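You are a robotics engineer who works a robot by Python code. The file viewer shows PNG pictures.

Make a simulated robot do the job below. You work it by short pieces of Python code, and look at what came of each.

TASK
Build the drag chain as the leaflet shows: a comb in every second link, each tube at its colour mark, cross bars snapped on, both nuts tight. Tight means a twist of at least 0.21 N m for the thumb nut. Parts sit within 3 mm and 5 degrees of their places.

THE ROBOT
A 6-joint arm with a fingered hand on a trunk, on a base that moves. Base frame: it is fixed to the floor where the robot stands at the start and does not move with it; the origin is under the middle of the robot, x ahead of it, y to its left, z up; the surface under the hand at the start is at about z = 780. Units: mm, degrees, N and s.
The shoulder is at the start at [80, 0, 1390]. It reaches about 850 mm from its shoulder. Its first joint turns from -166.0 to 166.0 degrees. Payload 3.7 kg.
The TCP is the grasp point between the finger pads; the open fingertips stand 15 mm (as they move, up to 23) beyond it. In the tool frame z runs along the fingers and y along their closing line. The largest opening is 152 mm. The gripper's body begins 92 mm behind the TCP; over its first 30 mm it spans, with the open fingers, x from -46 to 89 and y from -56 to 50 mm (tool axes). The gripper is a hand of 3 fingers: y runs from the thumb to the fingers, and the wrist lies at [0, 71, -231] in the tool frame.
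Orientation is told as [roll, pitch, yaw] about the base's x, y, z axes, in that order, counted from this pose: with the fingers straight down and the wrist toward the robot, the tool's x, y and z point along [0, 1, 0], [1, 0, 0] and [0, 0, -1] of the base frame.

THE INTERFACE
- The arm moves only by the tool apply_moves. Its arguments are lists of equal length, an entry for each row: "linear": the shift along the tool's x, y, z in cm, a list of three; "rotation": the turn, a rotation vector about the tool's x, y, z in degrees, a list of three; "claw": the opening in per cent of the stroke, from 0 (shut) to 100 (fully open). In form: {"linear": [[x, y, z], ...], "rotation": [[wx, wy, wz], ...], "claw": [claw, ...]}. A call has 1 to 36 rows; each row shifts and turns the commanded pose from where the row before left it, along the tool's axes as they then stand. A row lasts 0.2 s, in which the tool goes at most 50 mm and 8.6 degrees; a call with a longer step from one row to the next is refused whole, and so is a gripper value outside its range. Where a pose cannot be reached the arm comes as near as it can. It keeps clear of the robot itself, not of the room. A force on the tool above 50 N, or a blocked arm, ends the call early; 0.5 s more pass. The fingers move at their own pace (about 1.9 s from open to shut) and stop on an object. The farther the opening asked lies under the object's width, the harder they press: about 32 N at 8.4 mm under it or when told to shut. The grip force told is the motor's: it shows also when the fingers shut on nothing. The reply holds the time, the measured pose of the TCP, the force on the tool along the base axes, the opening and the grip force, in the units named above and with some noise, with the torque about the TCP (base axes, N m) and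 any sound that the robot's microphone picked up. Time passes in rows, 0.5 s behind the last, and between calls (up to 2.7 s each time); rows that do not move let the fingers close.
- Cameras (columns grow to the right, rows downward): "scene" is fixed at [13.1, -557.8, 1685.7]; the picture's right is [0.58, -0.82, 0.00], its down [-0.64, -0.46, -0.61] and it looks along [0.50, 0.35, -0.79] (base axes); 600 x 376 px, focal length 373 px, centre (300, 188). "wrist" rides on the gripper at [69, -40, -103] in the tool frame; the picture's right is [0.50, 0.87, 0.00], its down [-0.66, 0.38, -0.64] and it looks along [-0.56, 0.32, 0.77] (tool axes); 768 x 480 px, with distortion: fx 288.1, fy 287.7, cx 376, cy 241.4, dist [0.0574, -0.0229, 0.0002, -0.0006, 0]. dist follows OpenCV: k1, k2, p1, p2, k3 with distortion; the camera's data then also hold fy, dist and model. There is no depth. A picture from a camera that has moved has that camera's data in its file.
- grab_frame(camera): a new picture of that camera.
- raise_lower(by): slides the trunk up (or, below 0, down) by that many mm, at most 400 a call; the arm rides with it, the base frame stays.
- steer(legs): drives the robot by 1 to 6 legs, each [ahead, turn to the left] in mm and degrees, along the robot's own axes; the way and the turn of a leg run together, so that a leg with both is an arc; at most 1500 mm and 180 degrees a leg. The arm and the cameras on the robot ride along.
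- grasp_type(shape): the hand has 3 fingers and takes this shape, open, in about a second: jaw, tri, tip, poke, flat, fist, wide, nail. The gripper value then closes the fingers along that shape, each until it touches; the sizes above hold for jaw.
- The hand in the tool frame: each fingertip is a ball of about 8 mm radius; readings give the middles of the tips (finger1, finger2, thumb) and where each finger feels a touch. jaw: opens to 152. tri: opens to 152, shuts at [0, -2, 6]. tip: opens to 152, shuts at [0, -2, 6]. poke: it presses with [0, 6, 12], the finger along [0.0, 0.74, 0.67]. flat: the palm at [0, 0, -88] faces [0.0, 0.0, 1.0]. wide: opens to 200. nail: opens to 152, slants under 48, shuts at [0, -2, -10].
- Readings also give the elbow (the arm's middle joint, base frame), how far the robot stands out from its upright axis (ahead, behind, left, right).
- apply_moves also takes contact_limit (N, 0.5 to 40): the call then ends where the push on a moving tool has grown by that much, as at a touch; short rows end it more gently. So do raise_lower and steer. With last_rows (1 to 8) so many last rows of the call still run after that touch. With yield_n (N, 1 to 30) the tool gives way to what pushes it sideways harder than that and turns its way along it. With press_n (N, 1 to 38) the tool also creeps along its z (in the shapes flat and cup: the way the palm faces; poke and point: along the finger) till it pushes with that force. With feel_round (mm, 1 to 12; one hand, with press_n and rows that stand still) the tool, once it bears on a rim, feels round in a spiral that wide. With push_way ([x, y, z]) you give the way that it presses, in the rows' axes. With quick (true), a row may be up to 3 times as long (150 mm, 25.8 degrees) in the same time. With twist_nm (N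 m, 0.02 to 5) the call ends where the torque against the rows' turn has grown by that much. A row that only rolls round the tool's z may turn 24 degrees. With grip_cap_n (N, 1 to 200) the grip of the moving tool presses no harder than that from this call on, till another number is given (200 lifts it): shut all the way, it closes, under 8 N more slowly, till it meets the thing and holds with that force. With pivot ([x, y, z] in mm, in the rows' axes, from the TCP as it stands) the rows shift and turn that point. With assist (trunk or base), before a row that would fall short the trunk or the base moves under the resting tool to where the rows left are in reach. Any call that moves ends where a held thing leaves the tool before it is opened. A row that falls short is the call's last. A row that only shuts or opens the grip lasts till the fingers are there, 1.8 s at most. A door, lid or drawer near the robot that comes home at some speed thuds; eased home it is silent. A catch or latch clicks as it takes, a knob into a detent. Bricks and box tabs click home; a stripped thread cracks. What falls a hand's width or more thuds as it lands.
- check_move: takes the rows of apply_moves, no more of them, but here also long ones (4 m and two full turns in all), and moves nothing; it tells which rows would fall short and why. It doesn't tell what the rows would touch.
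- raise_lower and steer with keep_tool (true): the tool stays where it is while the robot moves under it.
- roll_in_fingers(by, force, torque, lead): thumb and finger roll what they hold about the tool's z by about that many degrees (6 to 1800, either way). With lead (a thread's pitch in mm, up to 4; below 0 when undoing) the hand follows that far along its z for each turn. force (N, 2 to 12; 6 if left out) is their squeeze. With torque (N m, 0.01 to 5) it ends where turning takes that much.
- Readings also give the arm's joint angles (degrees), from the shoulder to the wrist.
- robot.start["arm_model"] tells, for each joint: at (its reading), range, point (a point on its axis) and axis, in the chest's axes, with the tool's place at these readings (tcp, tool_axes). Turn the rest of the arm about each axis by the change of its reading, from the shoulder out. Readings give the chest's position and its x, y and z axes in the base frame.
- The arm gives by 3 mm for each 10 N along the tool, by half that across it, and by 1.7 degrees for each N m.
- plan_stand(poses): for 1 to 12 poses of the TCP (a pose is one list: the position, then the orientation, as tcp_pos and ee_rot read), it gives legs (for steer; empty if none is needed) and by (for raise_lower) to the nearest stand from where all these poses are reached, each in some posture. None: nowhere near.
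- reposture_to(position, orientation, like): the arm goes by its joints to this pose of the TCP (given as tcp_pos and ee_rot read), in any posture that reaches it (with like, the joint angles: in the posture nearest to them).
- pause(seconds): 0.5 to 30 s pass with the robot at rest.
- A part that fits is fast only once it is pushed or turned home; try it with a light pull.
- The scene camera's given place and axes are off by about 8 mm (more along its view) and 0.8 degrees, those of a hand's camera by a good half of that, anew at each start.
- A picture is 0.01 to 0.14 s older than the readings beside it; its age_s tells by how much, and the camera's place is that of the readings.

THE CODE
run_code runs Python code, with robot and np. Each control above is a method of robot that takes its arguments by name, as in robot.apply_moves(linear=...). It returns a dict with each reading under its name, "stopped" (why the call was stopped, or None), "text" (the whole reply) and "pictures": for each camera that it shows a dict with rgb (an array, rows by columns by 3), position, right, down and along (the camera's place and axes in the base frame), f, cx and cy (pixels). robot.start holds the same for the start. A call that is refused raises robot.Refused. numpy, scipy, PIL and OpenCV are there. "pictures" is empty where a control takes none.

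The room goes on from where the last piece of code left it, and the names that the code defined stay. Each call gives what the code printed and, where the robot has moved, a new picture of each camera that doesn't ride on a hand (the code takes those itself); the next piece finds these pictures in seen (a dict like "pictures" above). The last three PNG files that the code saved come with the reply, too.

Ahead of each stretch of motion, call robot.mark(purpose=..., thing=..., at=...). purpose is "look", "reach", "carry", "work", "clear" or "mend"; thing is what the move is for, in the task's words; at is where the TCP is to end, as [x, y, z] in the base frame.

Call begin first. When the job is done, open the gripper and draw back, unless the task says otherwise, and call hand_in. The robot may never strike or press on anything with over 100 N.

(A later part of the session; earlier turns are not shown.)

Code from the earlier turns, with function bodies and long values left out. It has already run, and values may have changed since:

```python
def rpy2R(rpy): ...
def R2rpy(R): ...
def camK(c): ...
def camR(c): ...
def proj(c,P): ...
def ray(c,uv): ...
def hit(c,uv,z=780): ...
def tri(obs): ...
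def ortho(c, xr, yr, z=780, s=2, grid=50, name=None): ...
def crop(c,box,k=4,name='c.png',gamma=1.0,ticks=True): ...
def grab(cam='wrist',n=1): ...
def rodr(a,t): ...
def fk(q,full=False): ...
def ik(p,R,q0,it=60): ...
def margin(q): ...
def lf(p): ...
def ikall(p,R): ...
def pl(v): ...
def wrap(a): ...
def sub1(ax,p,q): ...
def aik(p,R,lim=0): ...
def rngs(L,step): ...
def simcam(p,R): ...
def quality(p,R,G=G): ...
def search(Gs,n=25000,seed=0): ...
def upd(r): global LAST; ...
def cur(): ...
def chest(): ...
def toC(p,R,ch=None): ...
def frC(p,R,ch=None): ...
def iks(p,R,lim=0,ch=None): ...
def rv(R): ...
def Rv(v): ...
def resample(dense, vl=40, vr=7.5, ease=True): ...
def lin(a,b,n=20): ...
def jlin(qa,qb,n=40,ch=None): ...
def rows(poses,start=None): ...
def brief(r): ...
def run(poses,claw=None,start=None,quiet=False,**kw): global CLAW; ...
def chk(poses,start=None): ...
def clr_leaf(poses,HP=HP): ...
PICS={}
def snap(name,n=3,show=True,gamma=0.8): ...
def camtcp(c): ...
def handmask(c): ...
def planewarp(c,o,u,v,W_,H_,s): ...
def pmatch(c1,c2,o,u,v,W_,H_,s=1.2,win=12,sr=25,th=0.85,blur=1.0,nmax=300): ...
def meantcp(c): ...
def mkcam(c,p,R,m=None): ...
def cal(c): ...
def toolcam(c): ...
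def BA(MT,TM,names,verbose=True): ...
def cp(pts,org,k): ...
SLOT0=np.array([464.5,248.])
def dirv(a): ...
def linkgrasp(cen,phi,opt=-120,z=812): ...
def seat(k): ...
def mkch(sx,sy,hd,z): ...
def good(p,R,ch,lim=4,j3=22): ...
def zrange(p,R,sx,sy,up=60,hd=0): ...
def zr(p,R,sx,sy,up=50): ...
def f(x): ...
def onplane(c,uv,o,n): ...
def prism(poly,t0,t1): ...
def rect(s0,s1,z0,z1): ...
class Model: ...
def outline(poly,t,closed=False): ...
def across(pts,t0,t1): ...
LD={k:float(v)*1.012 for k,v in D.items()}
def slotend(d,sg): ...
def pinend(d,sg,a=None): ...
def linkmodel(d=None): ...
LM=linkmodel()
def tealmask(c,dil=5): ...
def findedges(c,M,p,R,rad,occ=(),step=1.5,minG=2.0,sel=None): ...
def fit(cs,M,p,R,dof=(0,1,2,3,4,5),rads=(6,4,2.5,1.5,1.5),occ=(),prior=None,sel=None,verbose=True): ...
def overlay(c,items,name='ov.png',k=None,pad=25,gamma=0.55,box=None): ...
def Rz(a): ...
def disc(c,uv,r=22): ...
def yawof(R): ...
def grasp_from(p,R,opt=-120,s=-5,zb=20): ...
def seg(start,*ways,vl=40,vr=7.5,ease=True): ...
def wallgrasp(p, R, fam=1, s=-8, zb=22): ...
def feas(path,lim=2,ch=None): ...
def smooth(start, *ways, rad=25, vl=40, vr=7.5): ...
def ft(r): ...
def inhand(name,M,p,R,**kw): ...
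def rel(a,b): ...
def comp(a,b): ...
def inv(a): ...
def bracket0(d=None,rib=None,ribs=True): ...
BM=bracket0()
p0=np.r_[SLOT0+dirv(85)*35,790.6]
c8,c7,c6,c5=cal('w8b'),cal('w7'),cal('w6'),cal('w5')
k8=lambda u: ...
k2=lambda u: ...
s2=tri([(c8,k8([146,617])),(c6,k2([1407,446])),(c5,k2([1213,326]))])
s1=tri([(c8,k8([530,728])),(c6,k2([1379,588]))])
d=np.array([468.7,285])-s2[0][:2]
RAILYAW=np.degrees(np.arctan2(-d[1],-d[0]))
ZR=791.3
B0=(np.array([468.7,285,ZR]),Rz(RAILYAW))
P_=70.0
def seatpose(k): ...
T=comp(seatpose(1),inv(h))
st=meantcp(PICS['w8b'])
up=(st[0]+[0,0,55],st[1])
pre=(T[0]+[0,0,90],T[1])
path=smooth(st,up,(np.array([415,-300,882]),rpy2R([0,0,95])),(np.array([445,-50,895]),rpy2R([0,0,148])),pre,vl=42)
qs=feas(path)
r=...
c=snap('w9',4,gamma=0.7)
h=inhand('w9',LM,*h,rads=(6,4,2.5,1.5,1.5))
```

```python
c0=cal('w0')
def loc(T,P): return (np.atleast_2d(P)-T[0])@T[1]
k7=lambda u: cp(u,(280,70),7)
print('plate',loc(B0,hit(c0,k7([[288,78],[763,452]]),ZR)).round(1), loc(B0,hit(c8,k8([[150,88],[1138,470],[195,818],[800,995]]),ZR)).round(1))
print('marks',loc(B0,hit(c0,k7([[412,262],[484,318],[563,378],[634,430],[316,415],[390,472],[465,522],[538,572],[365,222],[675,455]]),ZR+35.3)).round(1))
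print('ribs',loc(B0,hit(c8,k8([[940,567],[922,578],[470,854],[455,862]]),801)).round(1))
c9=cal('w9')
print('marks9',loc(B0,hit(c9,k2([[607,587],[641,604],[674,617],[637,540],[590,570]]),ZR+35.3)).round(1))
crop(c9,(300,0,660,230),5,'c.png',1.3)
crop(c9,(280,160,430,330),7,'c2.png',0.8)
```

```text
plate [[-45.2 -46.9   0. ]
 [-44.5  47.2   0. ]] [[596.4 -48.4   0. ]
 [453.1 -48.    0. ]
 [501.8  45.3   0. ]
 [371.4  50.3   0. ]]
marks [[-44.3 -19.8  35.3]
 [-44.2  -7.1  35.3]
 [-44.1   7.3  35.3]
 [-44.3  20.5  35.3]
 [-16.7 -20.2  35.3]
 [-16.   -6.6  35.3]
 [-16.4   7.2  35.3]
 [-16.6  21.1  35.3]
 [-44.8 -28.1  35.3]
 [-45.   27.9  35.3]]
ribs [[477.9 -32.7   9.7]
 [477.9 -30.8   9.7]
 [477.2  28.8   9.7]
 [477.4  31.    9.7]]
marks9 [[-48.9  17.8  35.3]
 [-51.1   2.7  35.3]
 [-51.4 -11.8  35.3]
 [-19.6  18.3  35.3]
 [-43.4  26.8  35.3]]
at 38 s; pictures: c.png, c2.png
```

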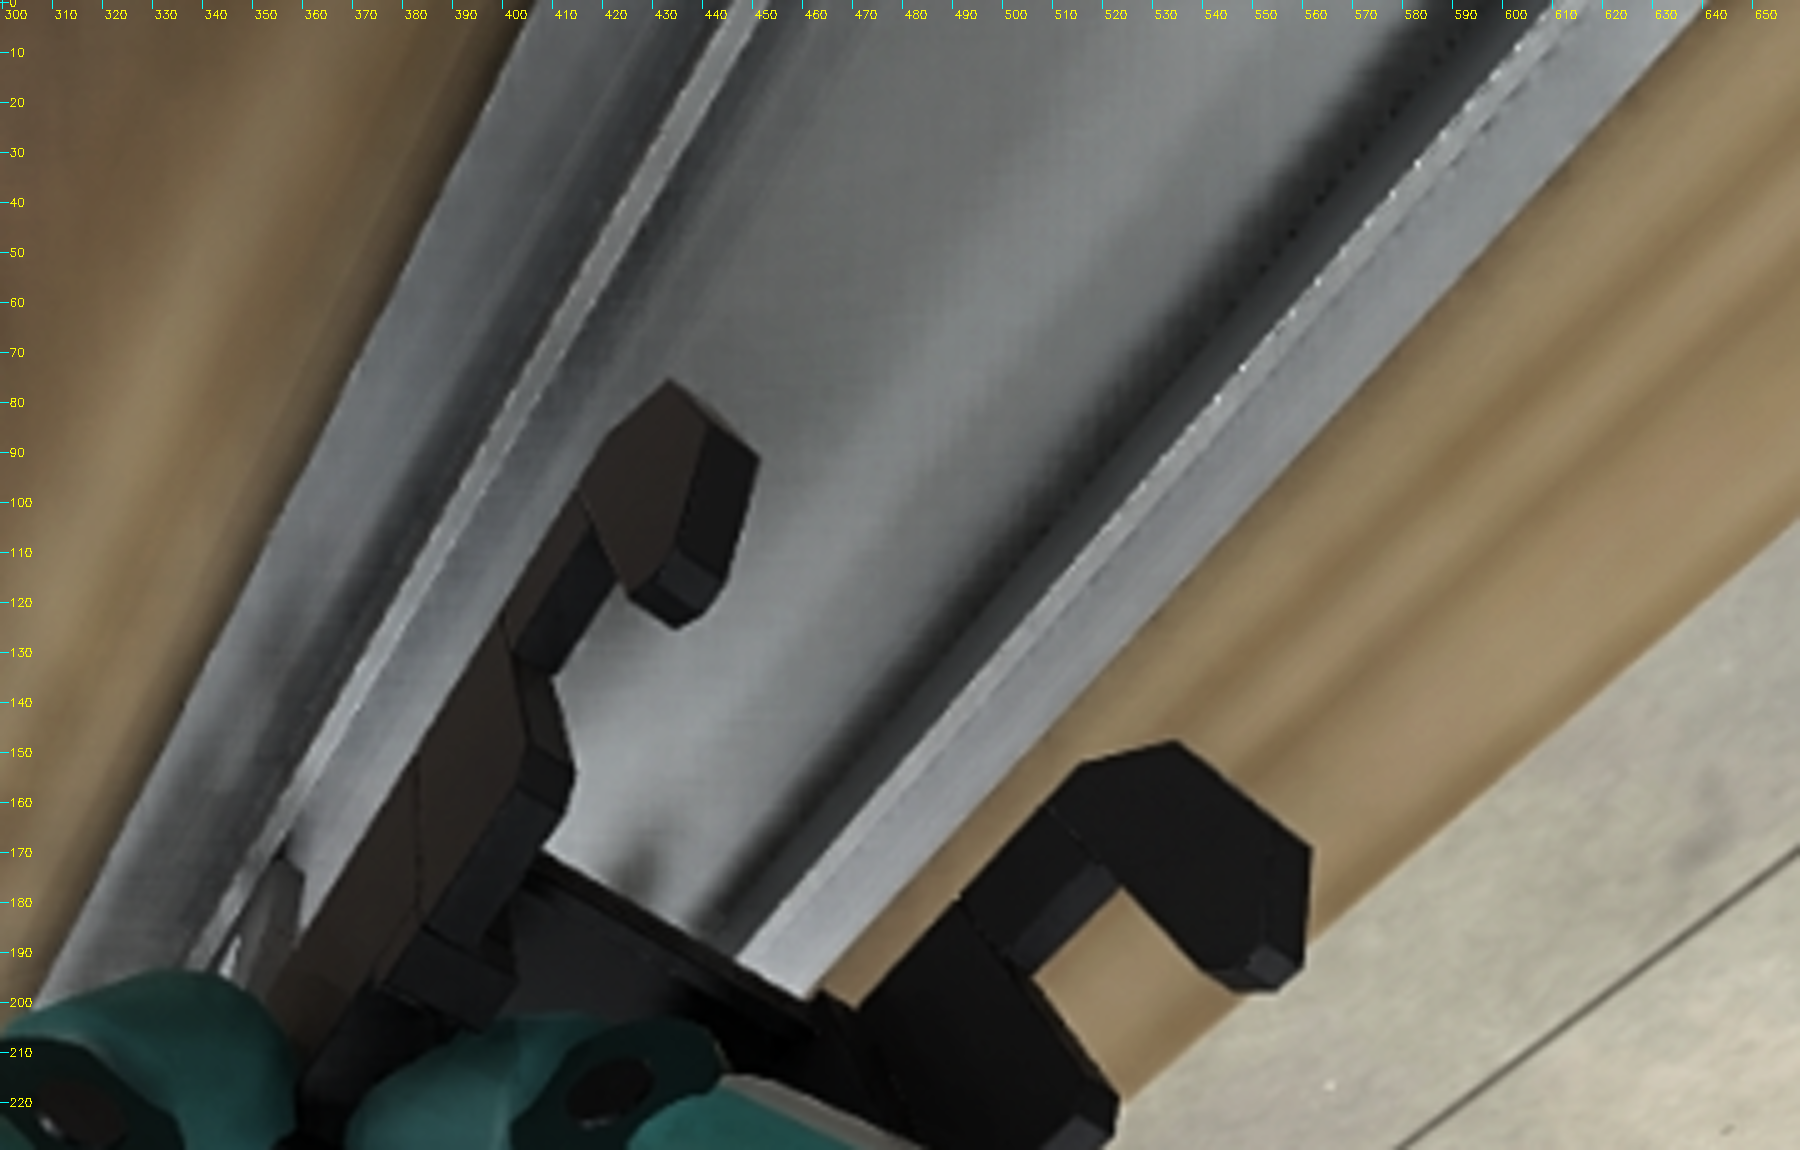

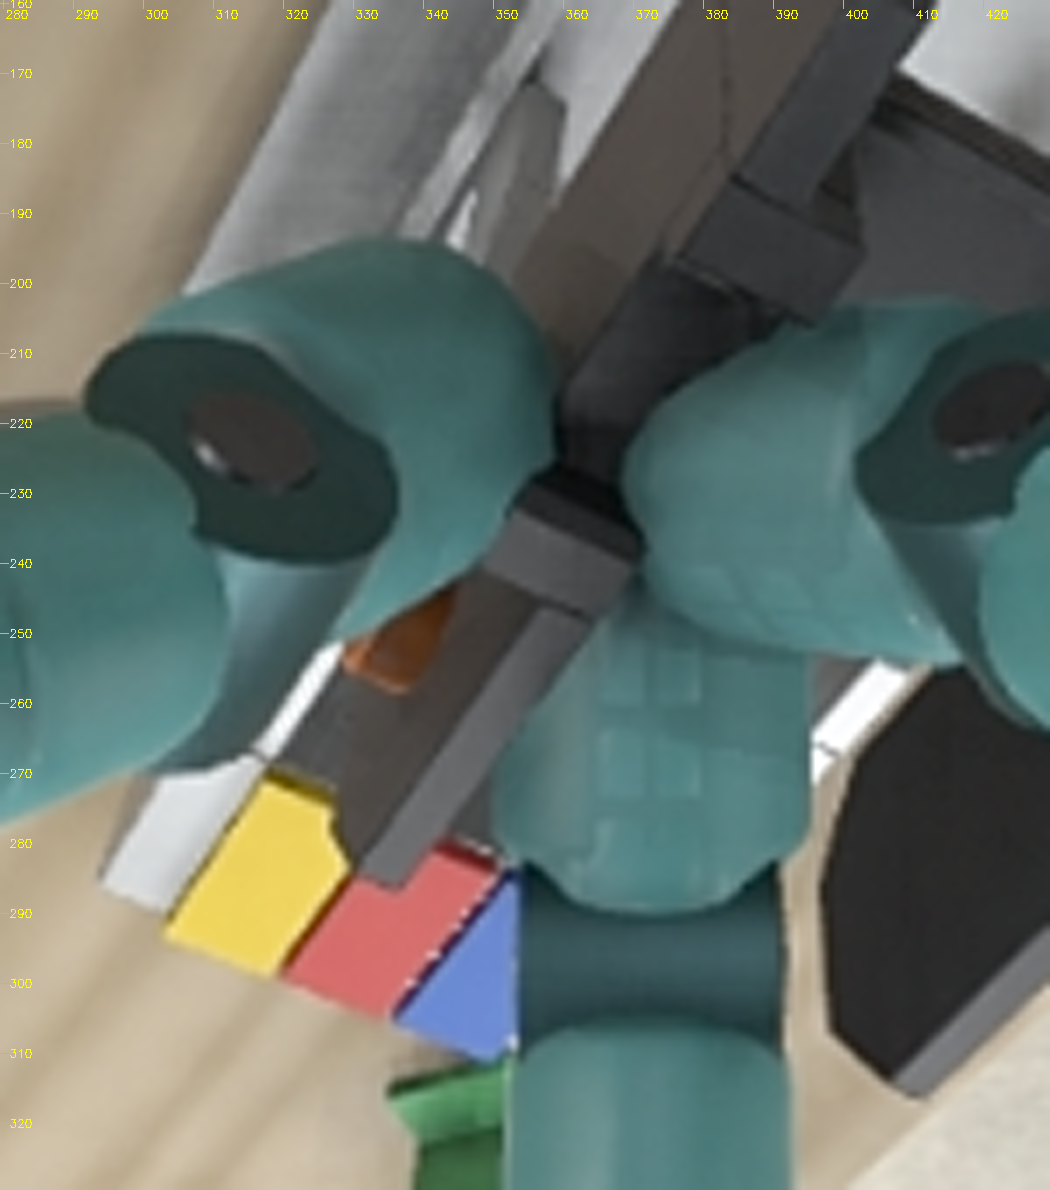

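```python
def railmodel(d=None,Wp=47.0,Ri=30.0,Ro=32.0,hr=10.0,hm=3.0):
    d=d or LD; b=bracket0(d); so=list(b.solids); ed=[tuple(e) for e in b.E]; H=d['H']
    so.append(prism(rect(-45,596.4,-3.5,0),-Wp,Wp))
    for sg in (1,-1):
        so.append(prism(rect(-30,477.6,0,hr),sg*Ri,sg*Ro))
        ed+=outline([(-45,0),(596.4,0)],sg*Wp)+outline([(-25,hr),(477.6,hr)],sg*Ri)+outline([(-25,hr),(477.6,hr)],sg*Ro)
        ed+=across([(-44.7,H)],sg*20.3,sg*d['Wo'])+outline([(-44.5,H+hm),(-16,H+hm)],sg*20.2)
    so.append(prism(rect(-44.5,-16,H,H+hm),-20.2,20.2)); ed+=across([(-44.5,H+hm),(-16,H+hm)],-20.2,20.2)+across([(596.4,0)],-Wp,Wp)
    return Model(so,ed)
RM=railmodel()
for n in ('w0','w1'): fit(cal(n),RM,*B0,dof=(0,1,2,5),rads=(3,2,1.5,1.5))
st=meantcp(PICS['w9']); c9=cal('w9'); Lw=comp(st,h)
B9=fit(c9,RM,*B0,dof=(0,1,2,5),rads=(6,4,2.5,1.5,1.5),occ=[(LM,*Lw)]); print(rel(B0,B9)[0])
B9f=fit(c9,RM,*B9,rads=(2,1.5,1.5),occ=[(LM,*Lw)],prior=[9,9,9,.8,.8,2])
overlay(c9,[(RM,*B9),(LM,*Lw)],'ov.png',k=4,box=(270,0,660,330),gamma=0.9)
for B_ in (B9,B9f):
    a=rel(B_,Lw); print('link in rail',a[0].round(2),rv(a[1]).round(2))
```

```text
fit n [2282] of [2316] rms 0.26 p [468.24 286.53 793.5 ] rpy [  0.     0.   -96.39] sd [0.22 0.07 0.4  0.02]
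fit n [946] of [959] rms 0.3 p [469.4  284.92 791.52] rpy [  0.     0.   -96.24] sd [0.22 0.06 0.37 0.03]
fit n [599] of [603] rms 0.29 p [467.57 287.14 790.89] rpy [  0.     0.   -96.12] sd [0.34 0.08 0.21 0.05]
[-2.00630465 -1.35888859 -0.41082368]
fit n [599] of [602] rms 0.29 p [467.56 287.43 790.69] rpy [ 1.000e-02 -1.500e-01 -9.607e+01] sd [0.47 0.13 0.37 0.19 0.19 0.08]
link in rail [71.69  0.82 52.98] [0.82 1.23 0.23]
link in rail [72.11  0.8  52.99] [0.82 1.38 0.18]
at 38 s; pictures: ov.png
```

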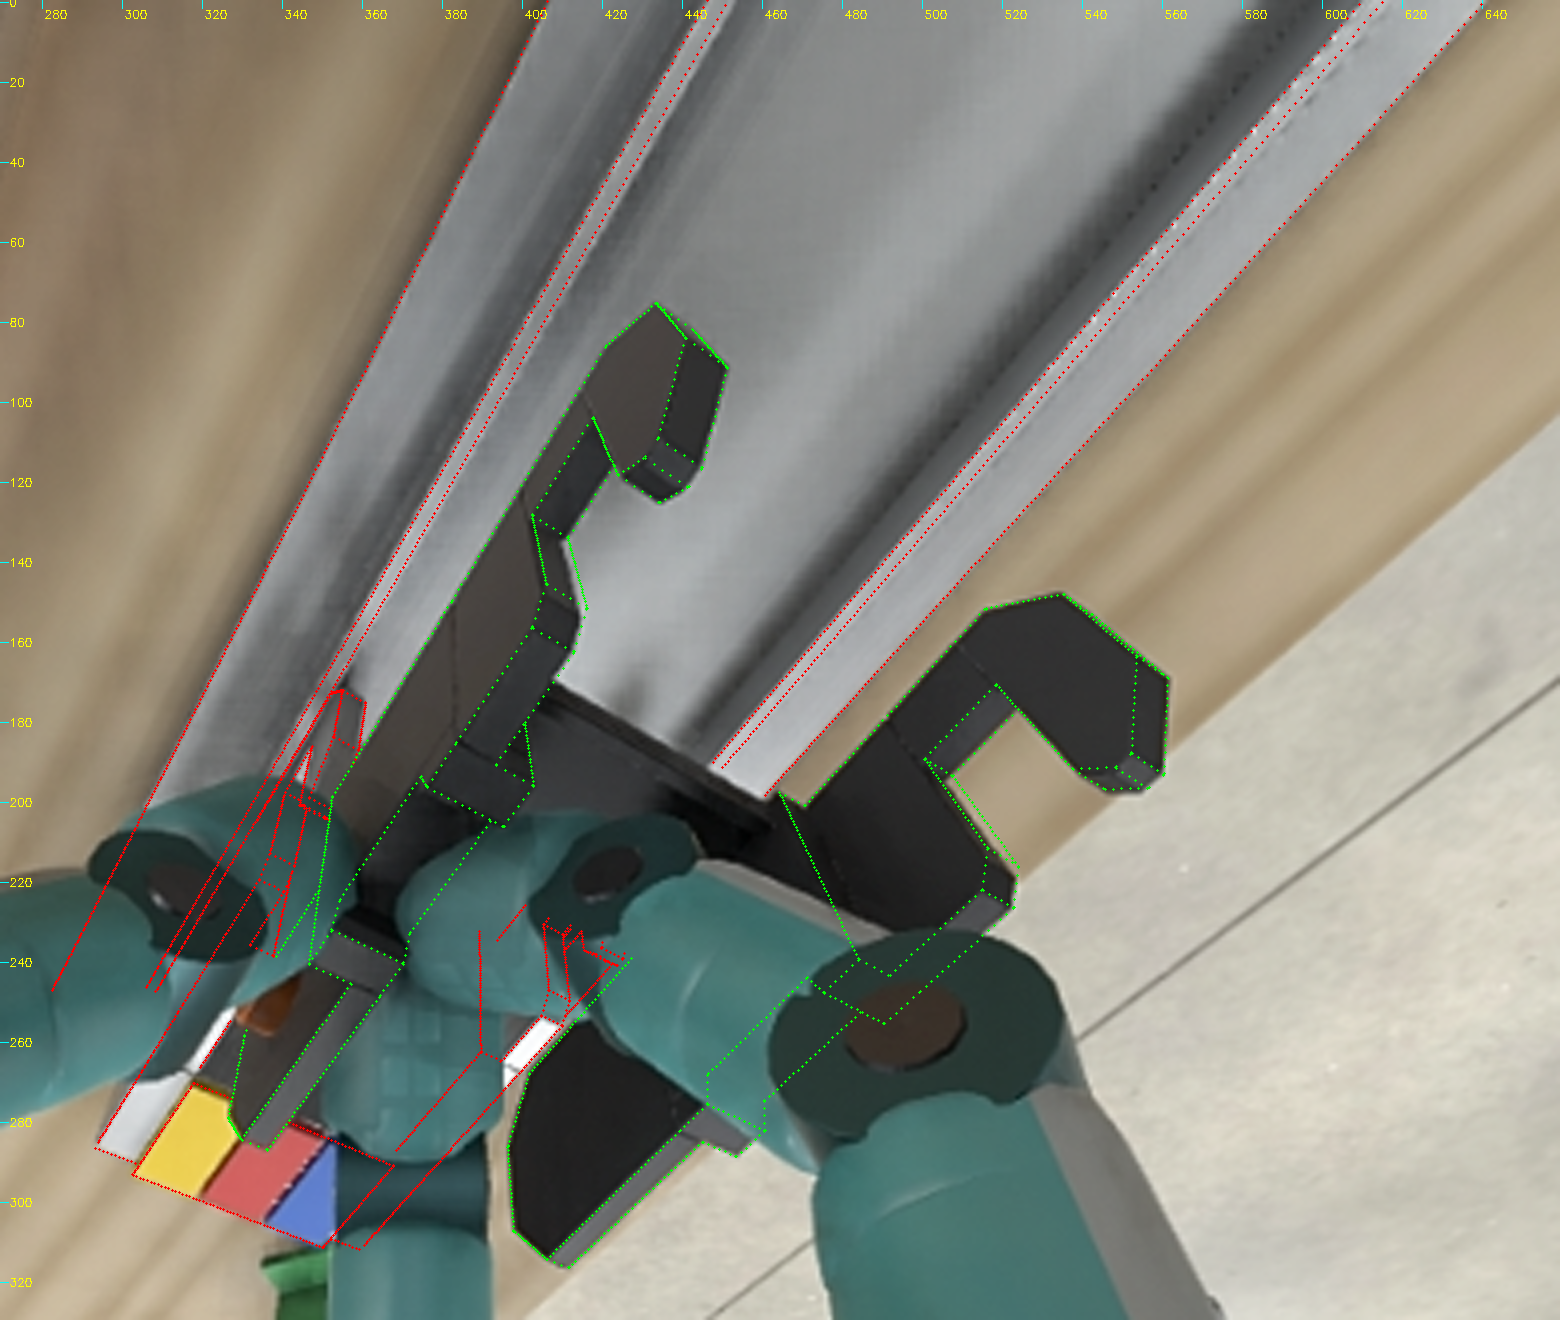

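```python
def target(Bf,local,h,rot=(0,0,0)): return comp(comp(Bf,(np.array(local,float),Rv(rot))),inv(h))
def measure(name,h,Bf,M=LM,extra=(),gamma=0.7,show=False,dof=(0,1,2,5),RM_=None):
    snap(name,4,show=show,gamma=gamma); st=meantcp(PICS[name]); c=cal(name)
    h=inhand(name,M,*h,rads=(5,3,2,1.5),verbose=False); Lw=comp(st,h)
    Bf=fit(c,RM_ or RM,*Bf,dof=dof,rads=(4,2.5,1.5,1.5),occ=[(M,*Lw)]+list(extra),prior=[2,3,3,1,1,1],verbose=False)
    a=rel(Bf,Lw); print(name,'part in rail',a[0].round(2),rv(a[1]).round(2),'| in hand',h[0].round(2),rv(h[1]@np.diag([1,-1,-1])).round(2),'| rail',Bf[0].round(1),round(yawof(Bf[1]),2))
    return st,h,Bf
T=target(B9,[69.9,0,37.5],h)
r=run(seg(st,T,vl=8),0,start=st)
st,h,B9=measure('w10',h,B9)
overlay(cal('w10'),[(RM,*B9),(LM,*comp(st,h))],'ov.png',k=4,box=(270,0,660,360),gamma=0.9)
```

```text
time_s: 38.9 | tcp_pos: [477.9, 225.8, 855.3] | ee_rot: [1.4, 1.1, 173.8] | force: [-0.3, 0.0, -1.1] | ft_torque: [0.02, -0.02, -0.01] | opening: 11.2 | grasp_force: 17.8 | joint angles: [-113.0, 38.2, 0.0, 55.9, -39.1, -81.1, -108.9] {'touch': [[4.0, 0.0, 5.2], [-4.2, 0.2, 5.1], [0.6, -10.7, 5.9]], "joints allow a turn about the tool's z of": [30.0, -50.0]}
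   err [-1.3 -0.2  0.6] [-0.24 -0.05 -0.28]
w10 part in rail [7.006e+01 4.000e-02 3.809e+01] [ 0.21 -0.02 -0.19] | in hand [ 9.6  18.53 26.36] [-0.9  -1.39  0.19] | rail [466.8 287.3 789.5] -96.21
at 39 s; pictures: scene, ov.png
```

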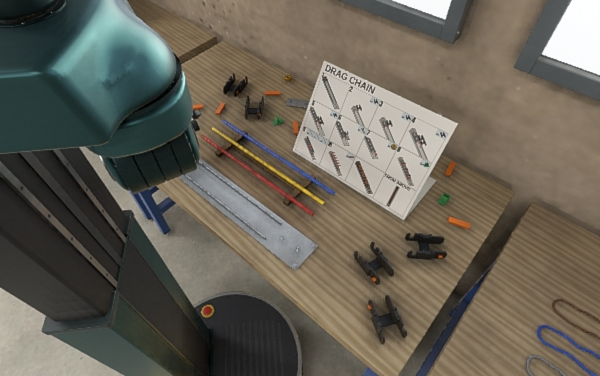

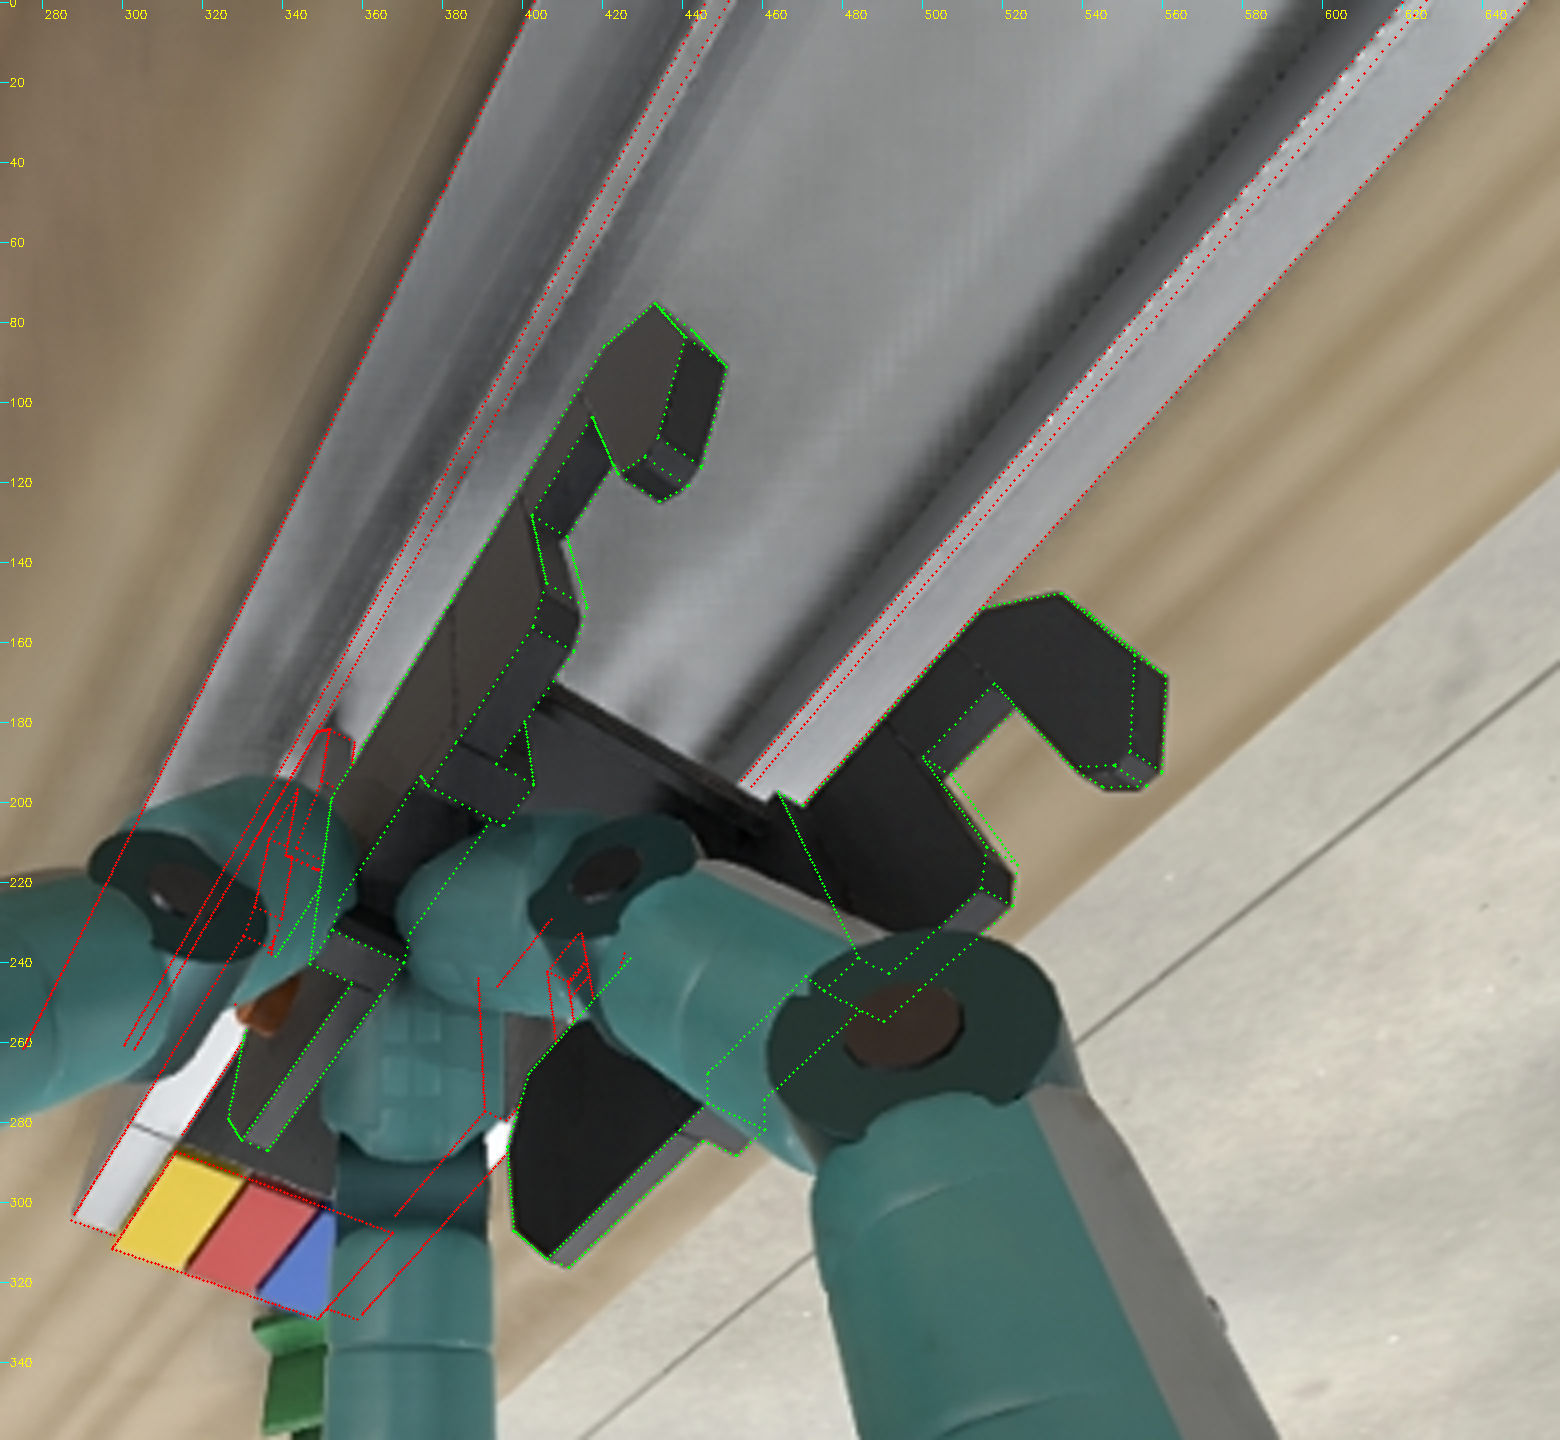

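```python
np.set_printoptions(suppress=True)
robot.mark(purpose='work',thing='link 1',at=target(B9,[69.9,0,0],h)[0].tolist())
T=target(B9,[69.9,0,0],h)
r=run(seg(st,T,vl=3,ease=False),0,start=st,contact_limit=3); ft(r)
st,h,B9=measure('w11',h,B9)
overlay(cal('w11'),[(RM,*B9),(LM,*comp(st,h))],'ov.png',k=4,box=(260,0,680,400),gamma=0.8)
```

```text
time_s: 42.0 | tcp_pos: [478.2, 226.9, 815.3] | ee_rot: [1.4, 1.2, 174.5] | force: [-0.3, -0.1, -0.4] | ft_torque: [0.0, -0.04, 0.0] | opening: 11.2 | grasp_force: 18.3 | joint angles: [-113.0, 39.8, 0.0, 44.2, -40.5, -73.2, -102.7] {'touch': [[4.0, 0.2, 4.4], [-3.7, -0.9, 5.2], [0.8, -10.7, 4.7]], "joints allow a turn about the tool's z of": [20.0, -50.0]}
   err [-0.2  0.8 -0.6] [-0.04 -0.3   0.51]
  tips [[6.2, 3.6, 3.3], [-6.1, 2.8, 5.1], [-0.1, -16.3, 6.7]] touch [[4.0, 0.2, 4.4], [-3.7, -0.9, 5.2], [0.8, -10.7, 4.7]] grip 18.3 open 11.2
w11 part in rail [69.82 -0.23  0.08] [ 0.04 -0.25 -0.  ] | in hand [ 9.51 18.75 26.37] [-1.14 -1.16  0.47] | rail [466.6 287.  788.6] -96.06
at 42 s; pictures: scene, ov.png
```

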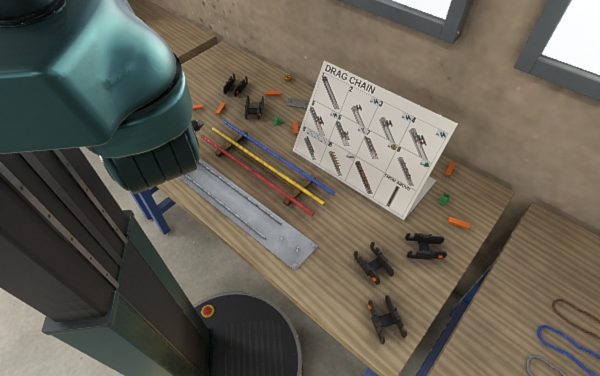

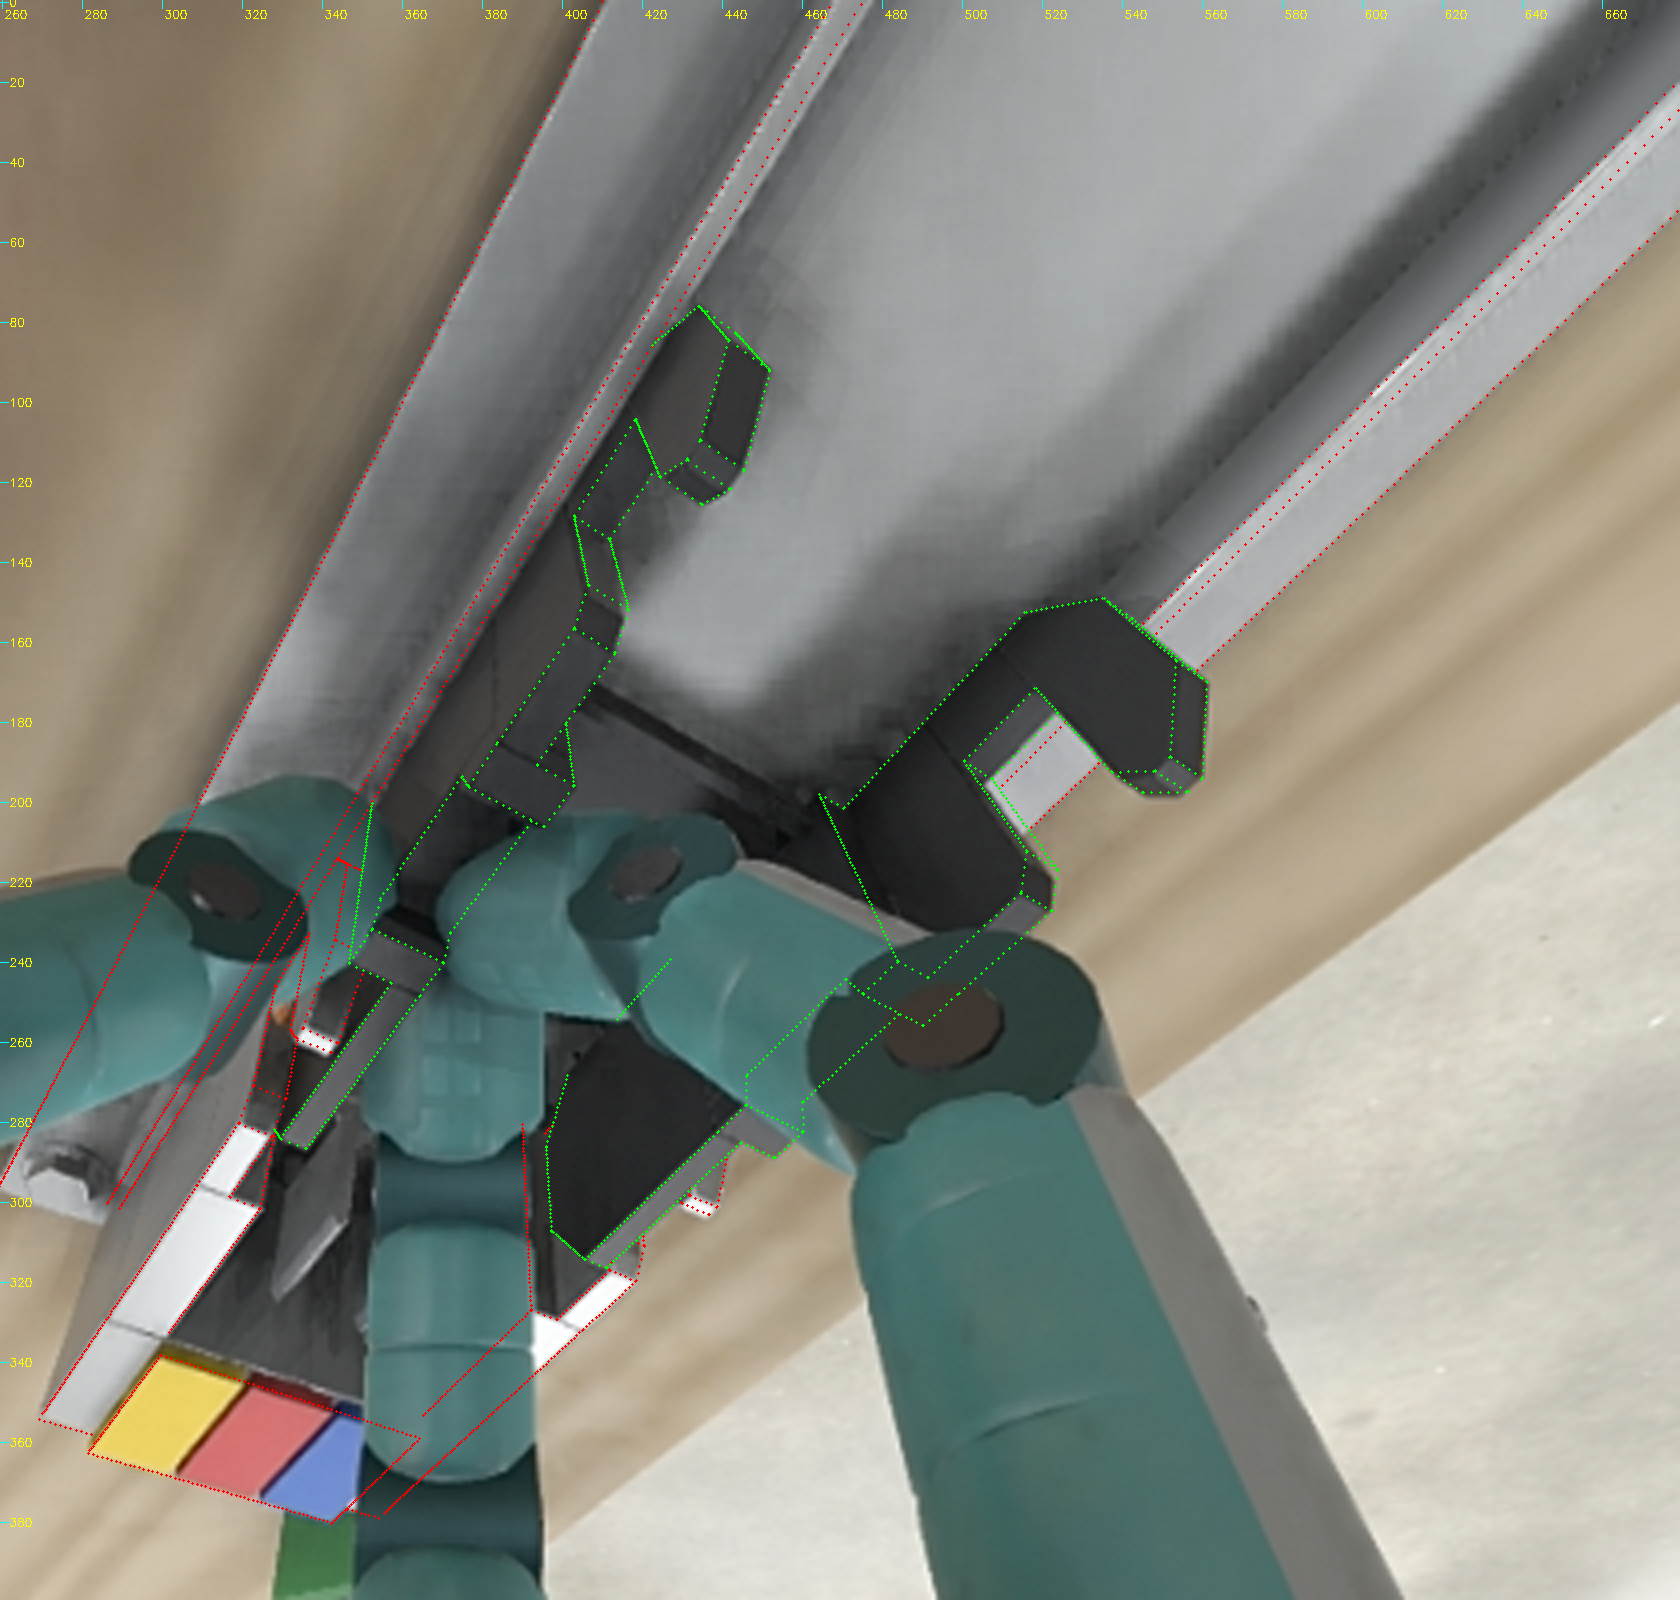

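```python
def down(n,step,**kw):
    p,R=cur(); return run([(p+[0,0,-step*(i+1)],R) for i in range(n)],start=(p,R),**kw)
r=down(6,1.5,contact_limit=16,grip_cap_n=28); print(r['text'])
st,h2,B9=measure('w12',h,B9)
```

```text
time_s: 43.9 | tcp_pos: [477.9, 227.4, 815.4] | ee_rot: [1.3, 1.0, 174.3] | force: [-2.7, -1.5, 14.6] | ft_torque: [0.01, 0.04, 0.0] | opening: 12.4 | grasp_force: 27.9 | joint angles: [-112.9, 40.6, 0.0, 42.3, -40.5, -72.2, -102.0] {'touch': [[4.2, 0.7, 6.0], [-4.0, -0.8, 6.8], [0.0, -10.9, 5.0]], "joints allow a turn about the tool's z of": [10.0, -50.0]}
   err [-0.3  0.5  9.1] [ 0.12  0.19 -0.2 ]
time_s: 43.9
tcp_pos: [477.9, 227.4, 815.4]
ee_rot: [1.3, 1.0, 174.3]
force: [-2.7, -1.5, 14.6]
ft_torque: [0.01, 0.04, 0.0]
opening: 12.4
grasp_force: 27.9
shape: jaw
fingertips: [[6.3, 3.1, 2.9], [-5.0, 3.4, 4.2], [-0.4, -16.2, 4.8]]
touch: [[4.2, 0.7, 6.0], [-4.0, -0.8, 6.8], [0.0, -10.9, 5.0]]
joint angles: [-112.9, 40.6, 0.0, 42.3, -40.5, -72.2, -102.0]
elbow: [290.6, 10.3, 1110.9]
joints allow a turn about the tool's z of: [10.0, -50.0]
trunk travel left (down, up): [-708.0, 132.0]
robot x, y, heading: [128.7, -152.6, -49.4]
stands out: [268.0, 268.0, 564.0, 304.0]
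chest position: [128.3, -152.0, 1348.3]
chest axes: [[0.6527, -0.7577, 0.0], [0.7576, 0.6527, 0.002], [-0.0015, -0.0013, 1.0]]
w12 part in rail [69.73  0.16  0.29] [ 0.15 -0.43  0.13] | in hand [ 9.89 18.25 25.01] [-0.84 -0.85  0.31] | rail [466.5 287.6 789.9] -96.23
at 44 s; pictures: scene
```

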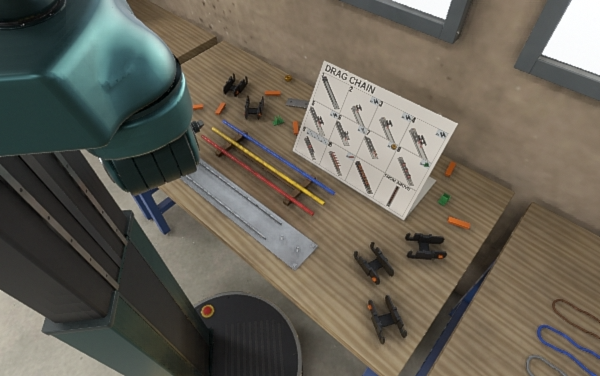

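```python
r=down(5,1.5,contact_limit=14); print(r['text'])
st,h2,B9=measure('w13',h2,B9)
```

```text
time_s: 45.8 | tcp_pos: [479.9, 228.3, 814.6] | ee_rot: [1.2, 1.3, 174.3] | force: [-3.7, -4.1, 5.5] | ft_torque: [0.0, 0.01, -0.02] | opening: 13.4 | grasp_force: 27.4 | joint angles: [-113.1, 40.9, 0.0, 41.7, -41.0, -71.9, -101.4] {'stopped': "stopped in row 5: the force on the tool changed by as much as was asked; the commanded pose now lies on the row's line, as far along as the tool got", 'touch': [None, None, [-0.3, -11.5, 4.9]], "joints allow a turn about the tool's z of": [10.0, -50.0], 'stopped in row 5': "the force on the tool changed by as much as was asked; the commanded pose now lies on the row's line, as far along as the tool got"}
   err [2.  0.9 6.7] [ 0.07 -0.31  0.  ]
time_s: 45.8
tcp_pos: [479.9, 228.3, 814.6]
ee_rot: [1.2, 1.3, 174.3]
force: [-3.7, -4.1, 5.5]
ft_torque: [0.0, 0.01, -0.02]
opening: 13.4
grasp_force: 27.4
shape: jaw
fingertips: [[5.6, 3.1, 2.3], [-5.0, 3.4, 4.2], [-0.4, -16.2, 4.8]]
touch: [-, -, [-0.3, -11.5, 4.9]]
joint angles: [-113.1, 40.9, 0.0, 41.7, -41.0, -71.9, -101.4]
elbow: [290.6, 11.5, 1112.7]
joints allow a turn about the tool's z of: [10.0, -50.0]
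trunk travel left (down, up): [-708.0, 132.0]
robot x, y, heading: [128.7, -152.6, -49.4]
stands out: [268.0, 268.0, 565.0, 304.0]
chest position: [128.4, -152.4, 1348.0]
chest axes: [[0.6526, -0.7577, -0.0004], [0.7577, 0.6526, 0.0022], [-0.0014, -0.0017, 1.0]]
stopped in row 5: the force on the tool changed by as much as was asked; the commanded pose now lies on the row's line, as far along as the tool got
w13 part in rail [69.33  1.08  0.69] [ 0.35 -0.48  0.24] | in hand [10.38 17.74 24.22] [-0.98 -0.72  0.13] | rail [467.7 287.7 789.4] -96.14
at 46 s; pictures: scene
```

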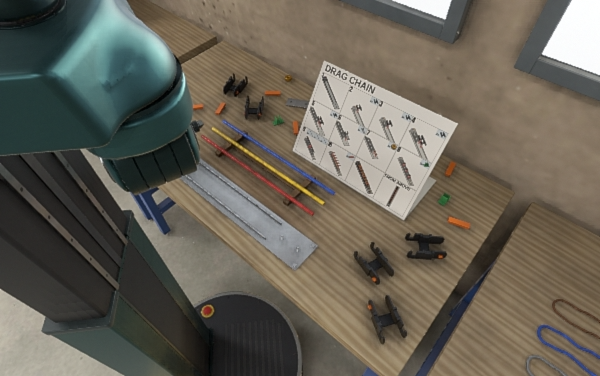

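```python
T=target(B9,[69.9,0.1,4.5],h2)
r=run(seg(st,T,vl=1.2,ease=False),0,start=st); print(r['text'])
r=upd(robot.pause(seconds=0.5)); brief(r)
st,h2,B9=measure('w14',h2,B9)
overlay(cal('w14'),[(RM,*B9),(LM,*comp(st,h2))],'ov.png',k=4,box=(260,0,680,400),gamma=0.6)
```

```text
time_s: 46.8 | tcp_pos: [478.2, 227.6, 814.6] | ee_rot: [1.1, 0.8, 174.3] | force: [-0.6, -2.3, -1.0] | ft_torque: [-0.01, 0.02, -0.02] | opening: 13.3 | grasp_force: 28.6 | joint angles: [-112.9, 40.2, 0.0, 43.4, -40.4, -72.7, -102.2] {'touch': [None, None, [-0.3, -12.2, 4.7]], "joints allow a turn about the tool's z of": [20.0, -50.0]}
   err [-0.4  0.6 -3.7] [-0.35  0.21  0.3 ]
time_s: 46.8
tcp_pos: [478.2, 227.6, 814.6]
ee_rot: [1.1, 0.8, 174.3]
force: [-0.6, -2.3, -1.0]
ft_torque: [-0.01, 0.02, -0.02]
opening: 13.3
grasp_force: 28.6
shape: jaw
fingertips: [[5.6, 3.1, 2.3], [-5.0, 3.4, 4.2], [-0.4, -16.2, 4.8]]
touch: [-, -, [-0.3, -12.2, 4.7]]
joint angles: [-112.9, 40.2, 0.0, 43.4, -40.4, -72.7, -102.2]
elbow: [291.9, 12.1, 1109.4]
joints allow a turn about the tool's z of: [20.0, -50.0]
trunk travel left (down, up): [-708.0, 132.0]
robot x, y, heading: [128.7, -152.6, -49.4]
stands out: [268.0, 268.0, 565.0, 304.0]
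chest position: [129.7, -150.3, 1347.5]
chest axes: [[0.6526, -0.7577, -0.0002], [0.7577, 0.6526, 0.0002], [0.0, -0.0002, 1.0]]
time_s: 47.3 | tcp_pos: [478.2, 227.6, 814.6] | ee_rot: [1.1, 0.8, 174.3] | force: [0.0, -1.9, -0.4] | ft_torque: [-0.05, 0.03, -0.04] | opening: 13.3 | grasp_force: 27.8 | joint angles: [-112.9, 40.2, 0.0, 43.3, -40.4, -72.6, -102.2] {'mean force': [-0.71, -2.84, -0.5], 'touch': [None, None, [0.8, -11.8, 4.7]]}
w14 part in rail [69.24  1.    1.15] [ 0.28 -1.15  0.15] | in hand [10.62 17.59 24.45] [-0.58  0.07  0.19] | rail [467.3 286.7 789.4] -96.17
at 47 s; pictures: scene, ov.png
```

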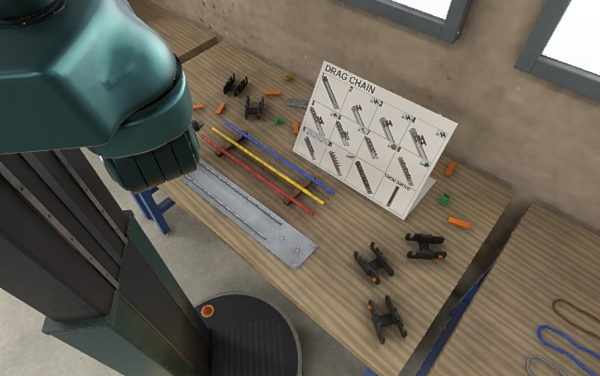

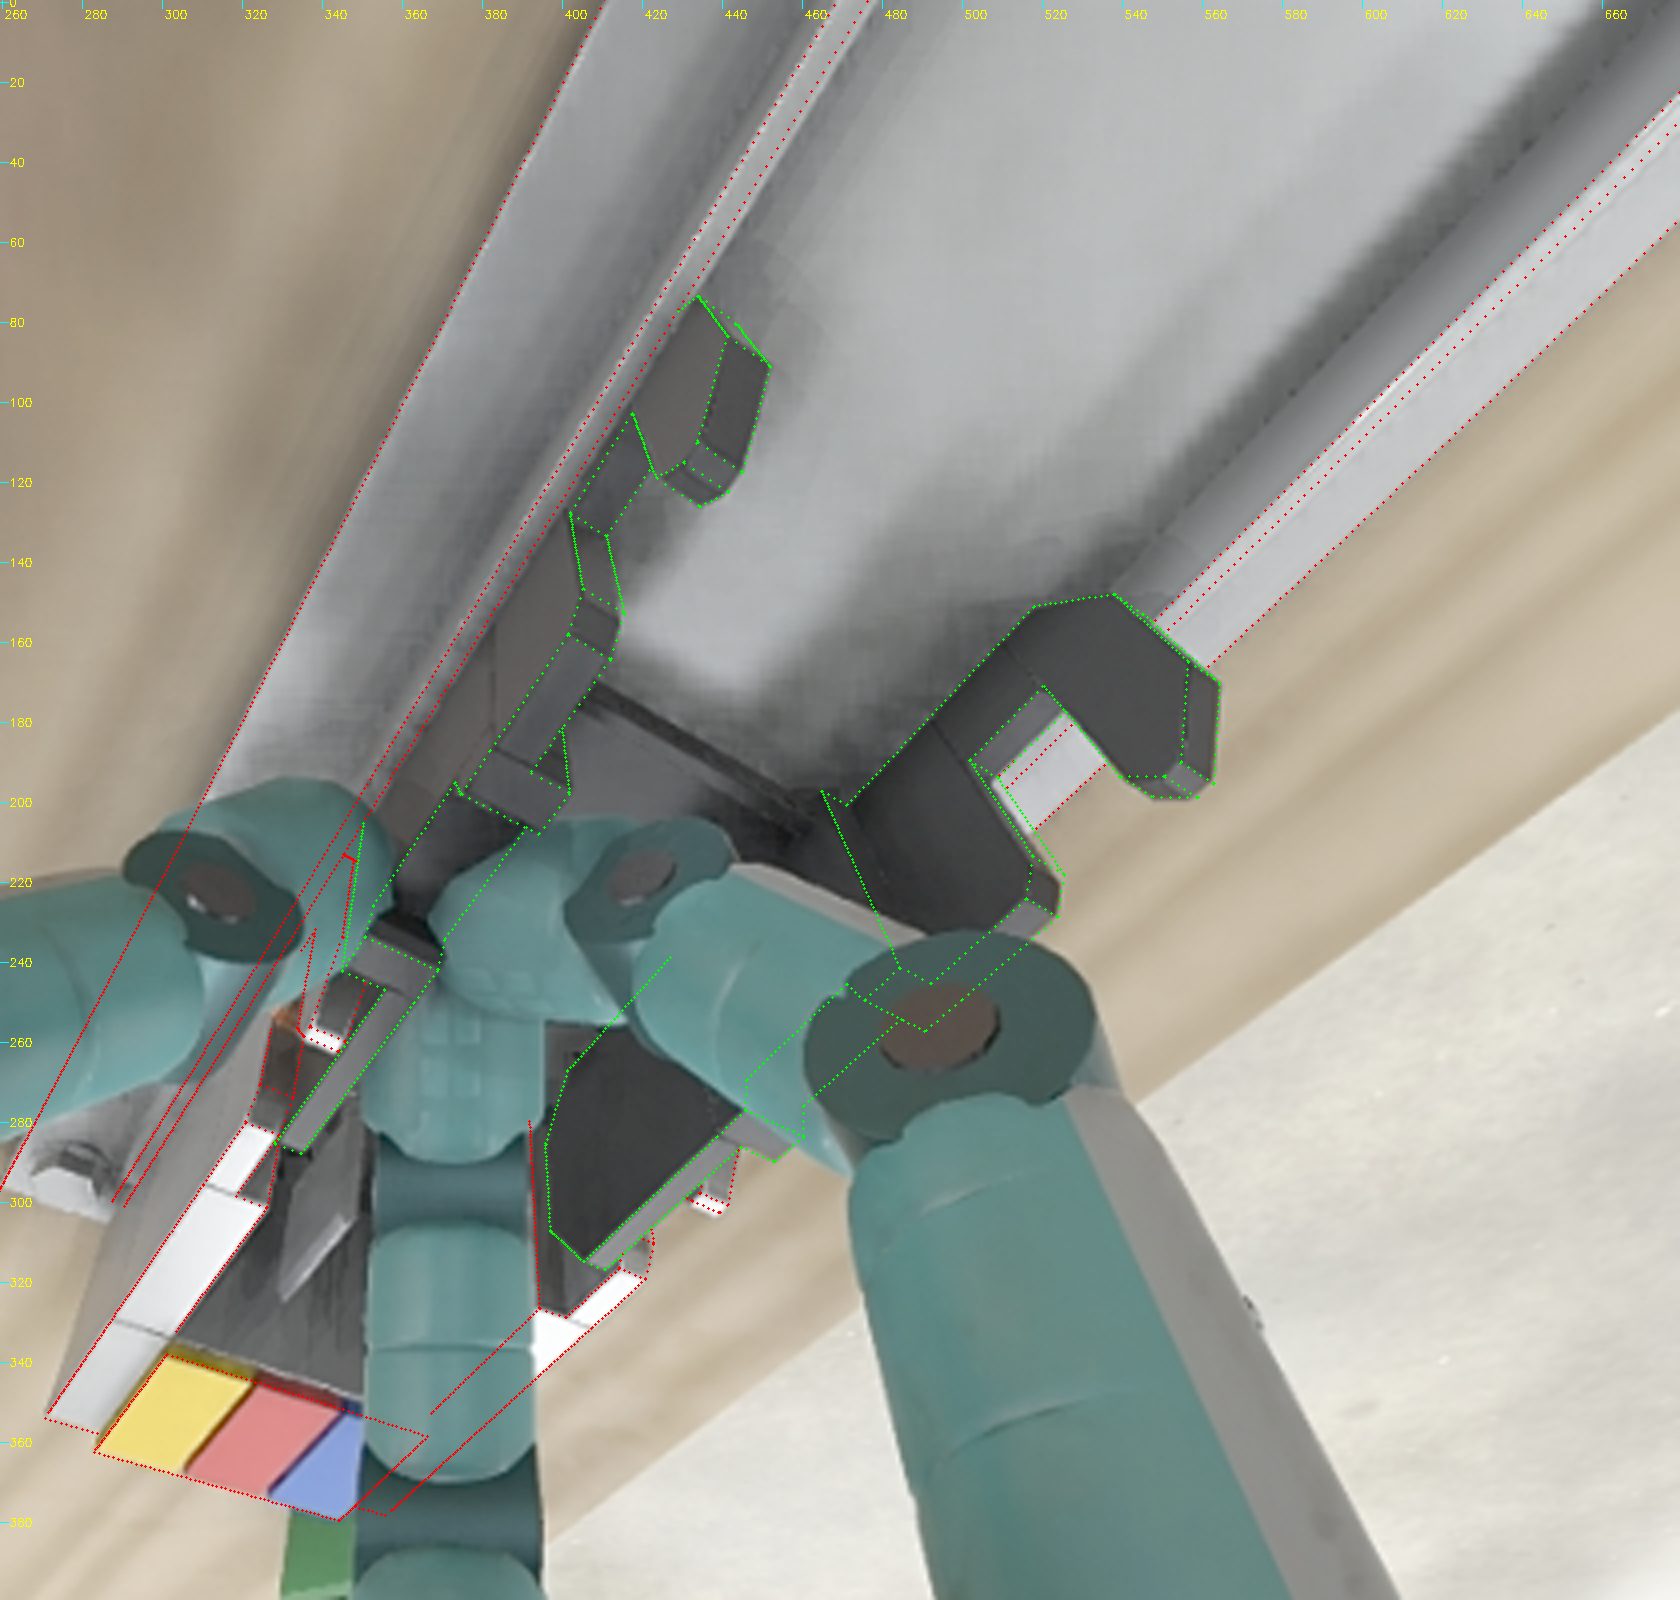

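```python
T=(st[0]+B9[1]@np.array([0.8,-0.7,4.0]),st[1])
r=run(seg(st,T,vl=1.2,ease=False),0,start=st)
r=upd(robot.pause(seconds=0.5)); brief(r)
st,h2,B9=measure('w15',h2,B9)
```

```text
time_s: 48.3 | tcp_pos: [478.3, 228.2, 819.1] | ee_rot: [1.1, 1.1, 174.2] | force: [-0.3, -1.7, -0.5] | ft_torque: [0.0, -0.01, -0.01] | opening: 13.3 | grasp_force: 28.7 | joint angles: [-113.0, 39.7, 0.0, 45.4, -40.1, -73.7, -103.1] {'touch': [None, None, [-0.4, -11.8, 5.1]], "joints allow a turn about the tool's z of": [20.0, -50.0]}
   err [-0.1  1.9  0. ] [-0.04 -0.24  0.01]
time_s: 48.8 | tcp_pos: [478.3, 228.2, 819.0] | ee_rot: [1.1, 1.1, 174.2] | force: [0.2, -1.5, -1.6] | ft_torque: [-0.04, 0.01, 0.0] | opening: 13.3 | grasp_force: 28.6 | joint angles: [-113.0, 39.6, 0.0, 45.4, -40.1, -73.6, -103.1] {'mean force': [-0.11, -0.95, -0.77], 'touch': [None, None, [-0.1, -10.8, 4.8]]}
w15 part in rail [69.27  0.36  4.25] [ 0.42 -1.72  0.36] | in hand [10.8  18.   25.16] [-0.62  0.65  0.04] | rail [467.  287.2 789.2] -96.3
at 49 s; pictures: scene
```

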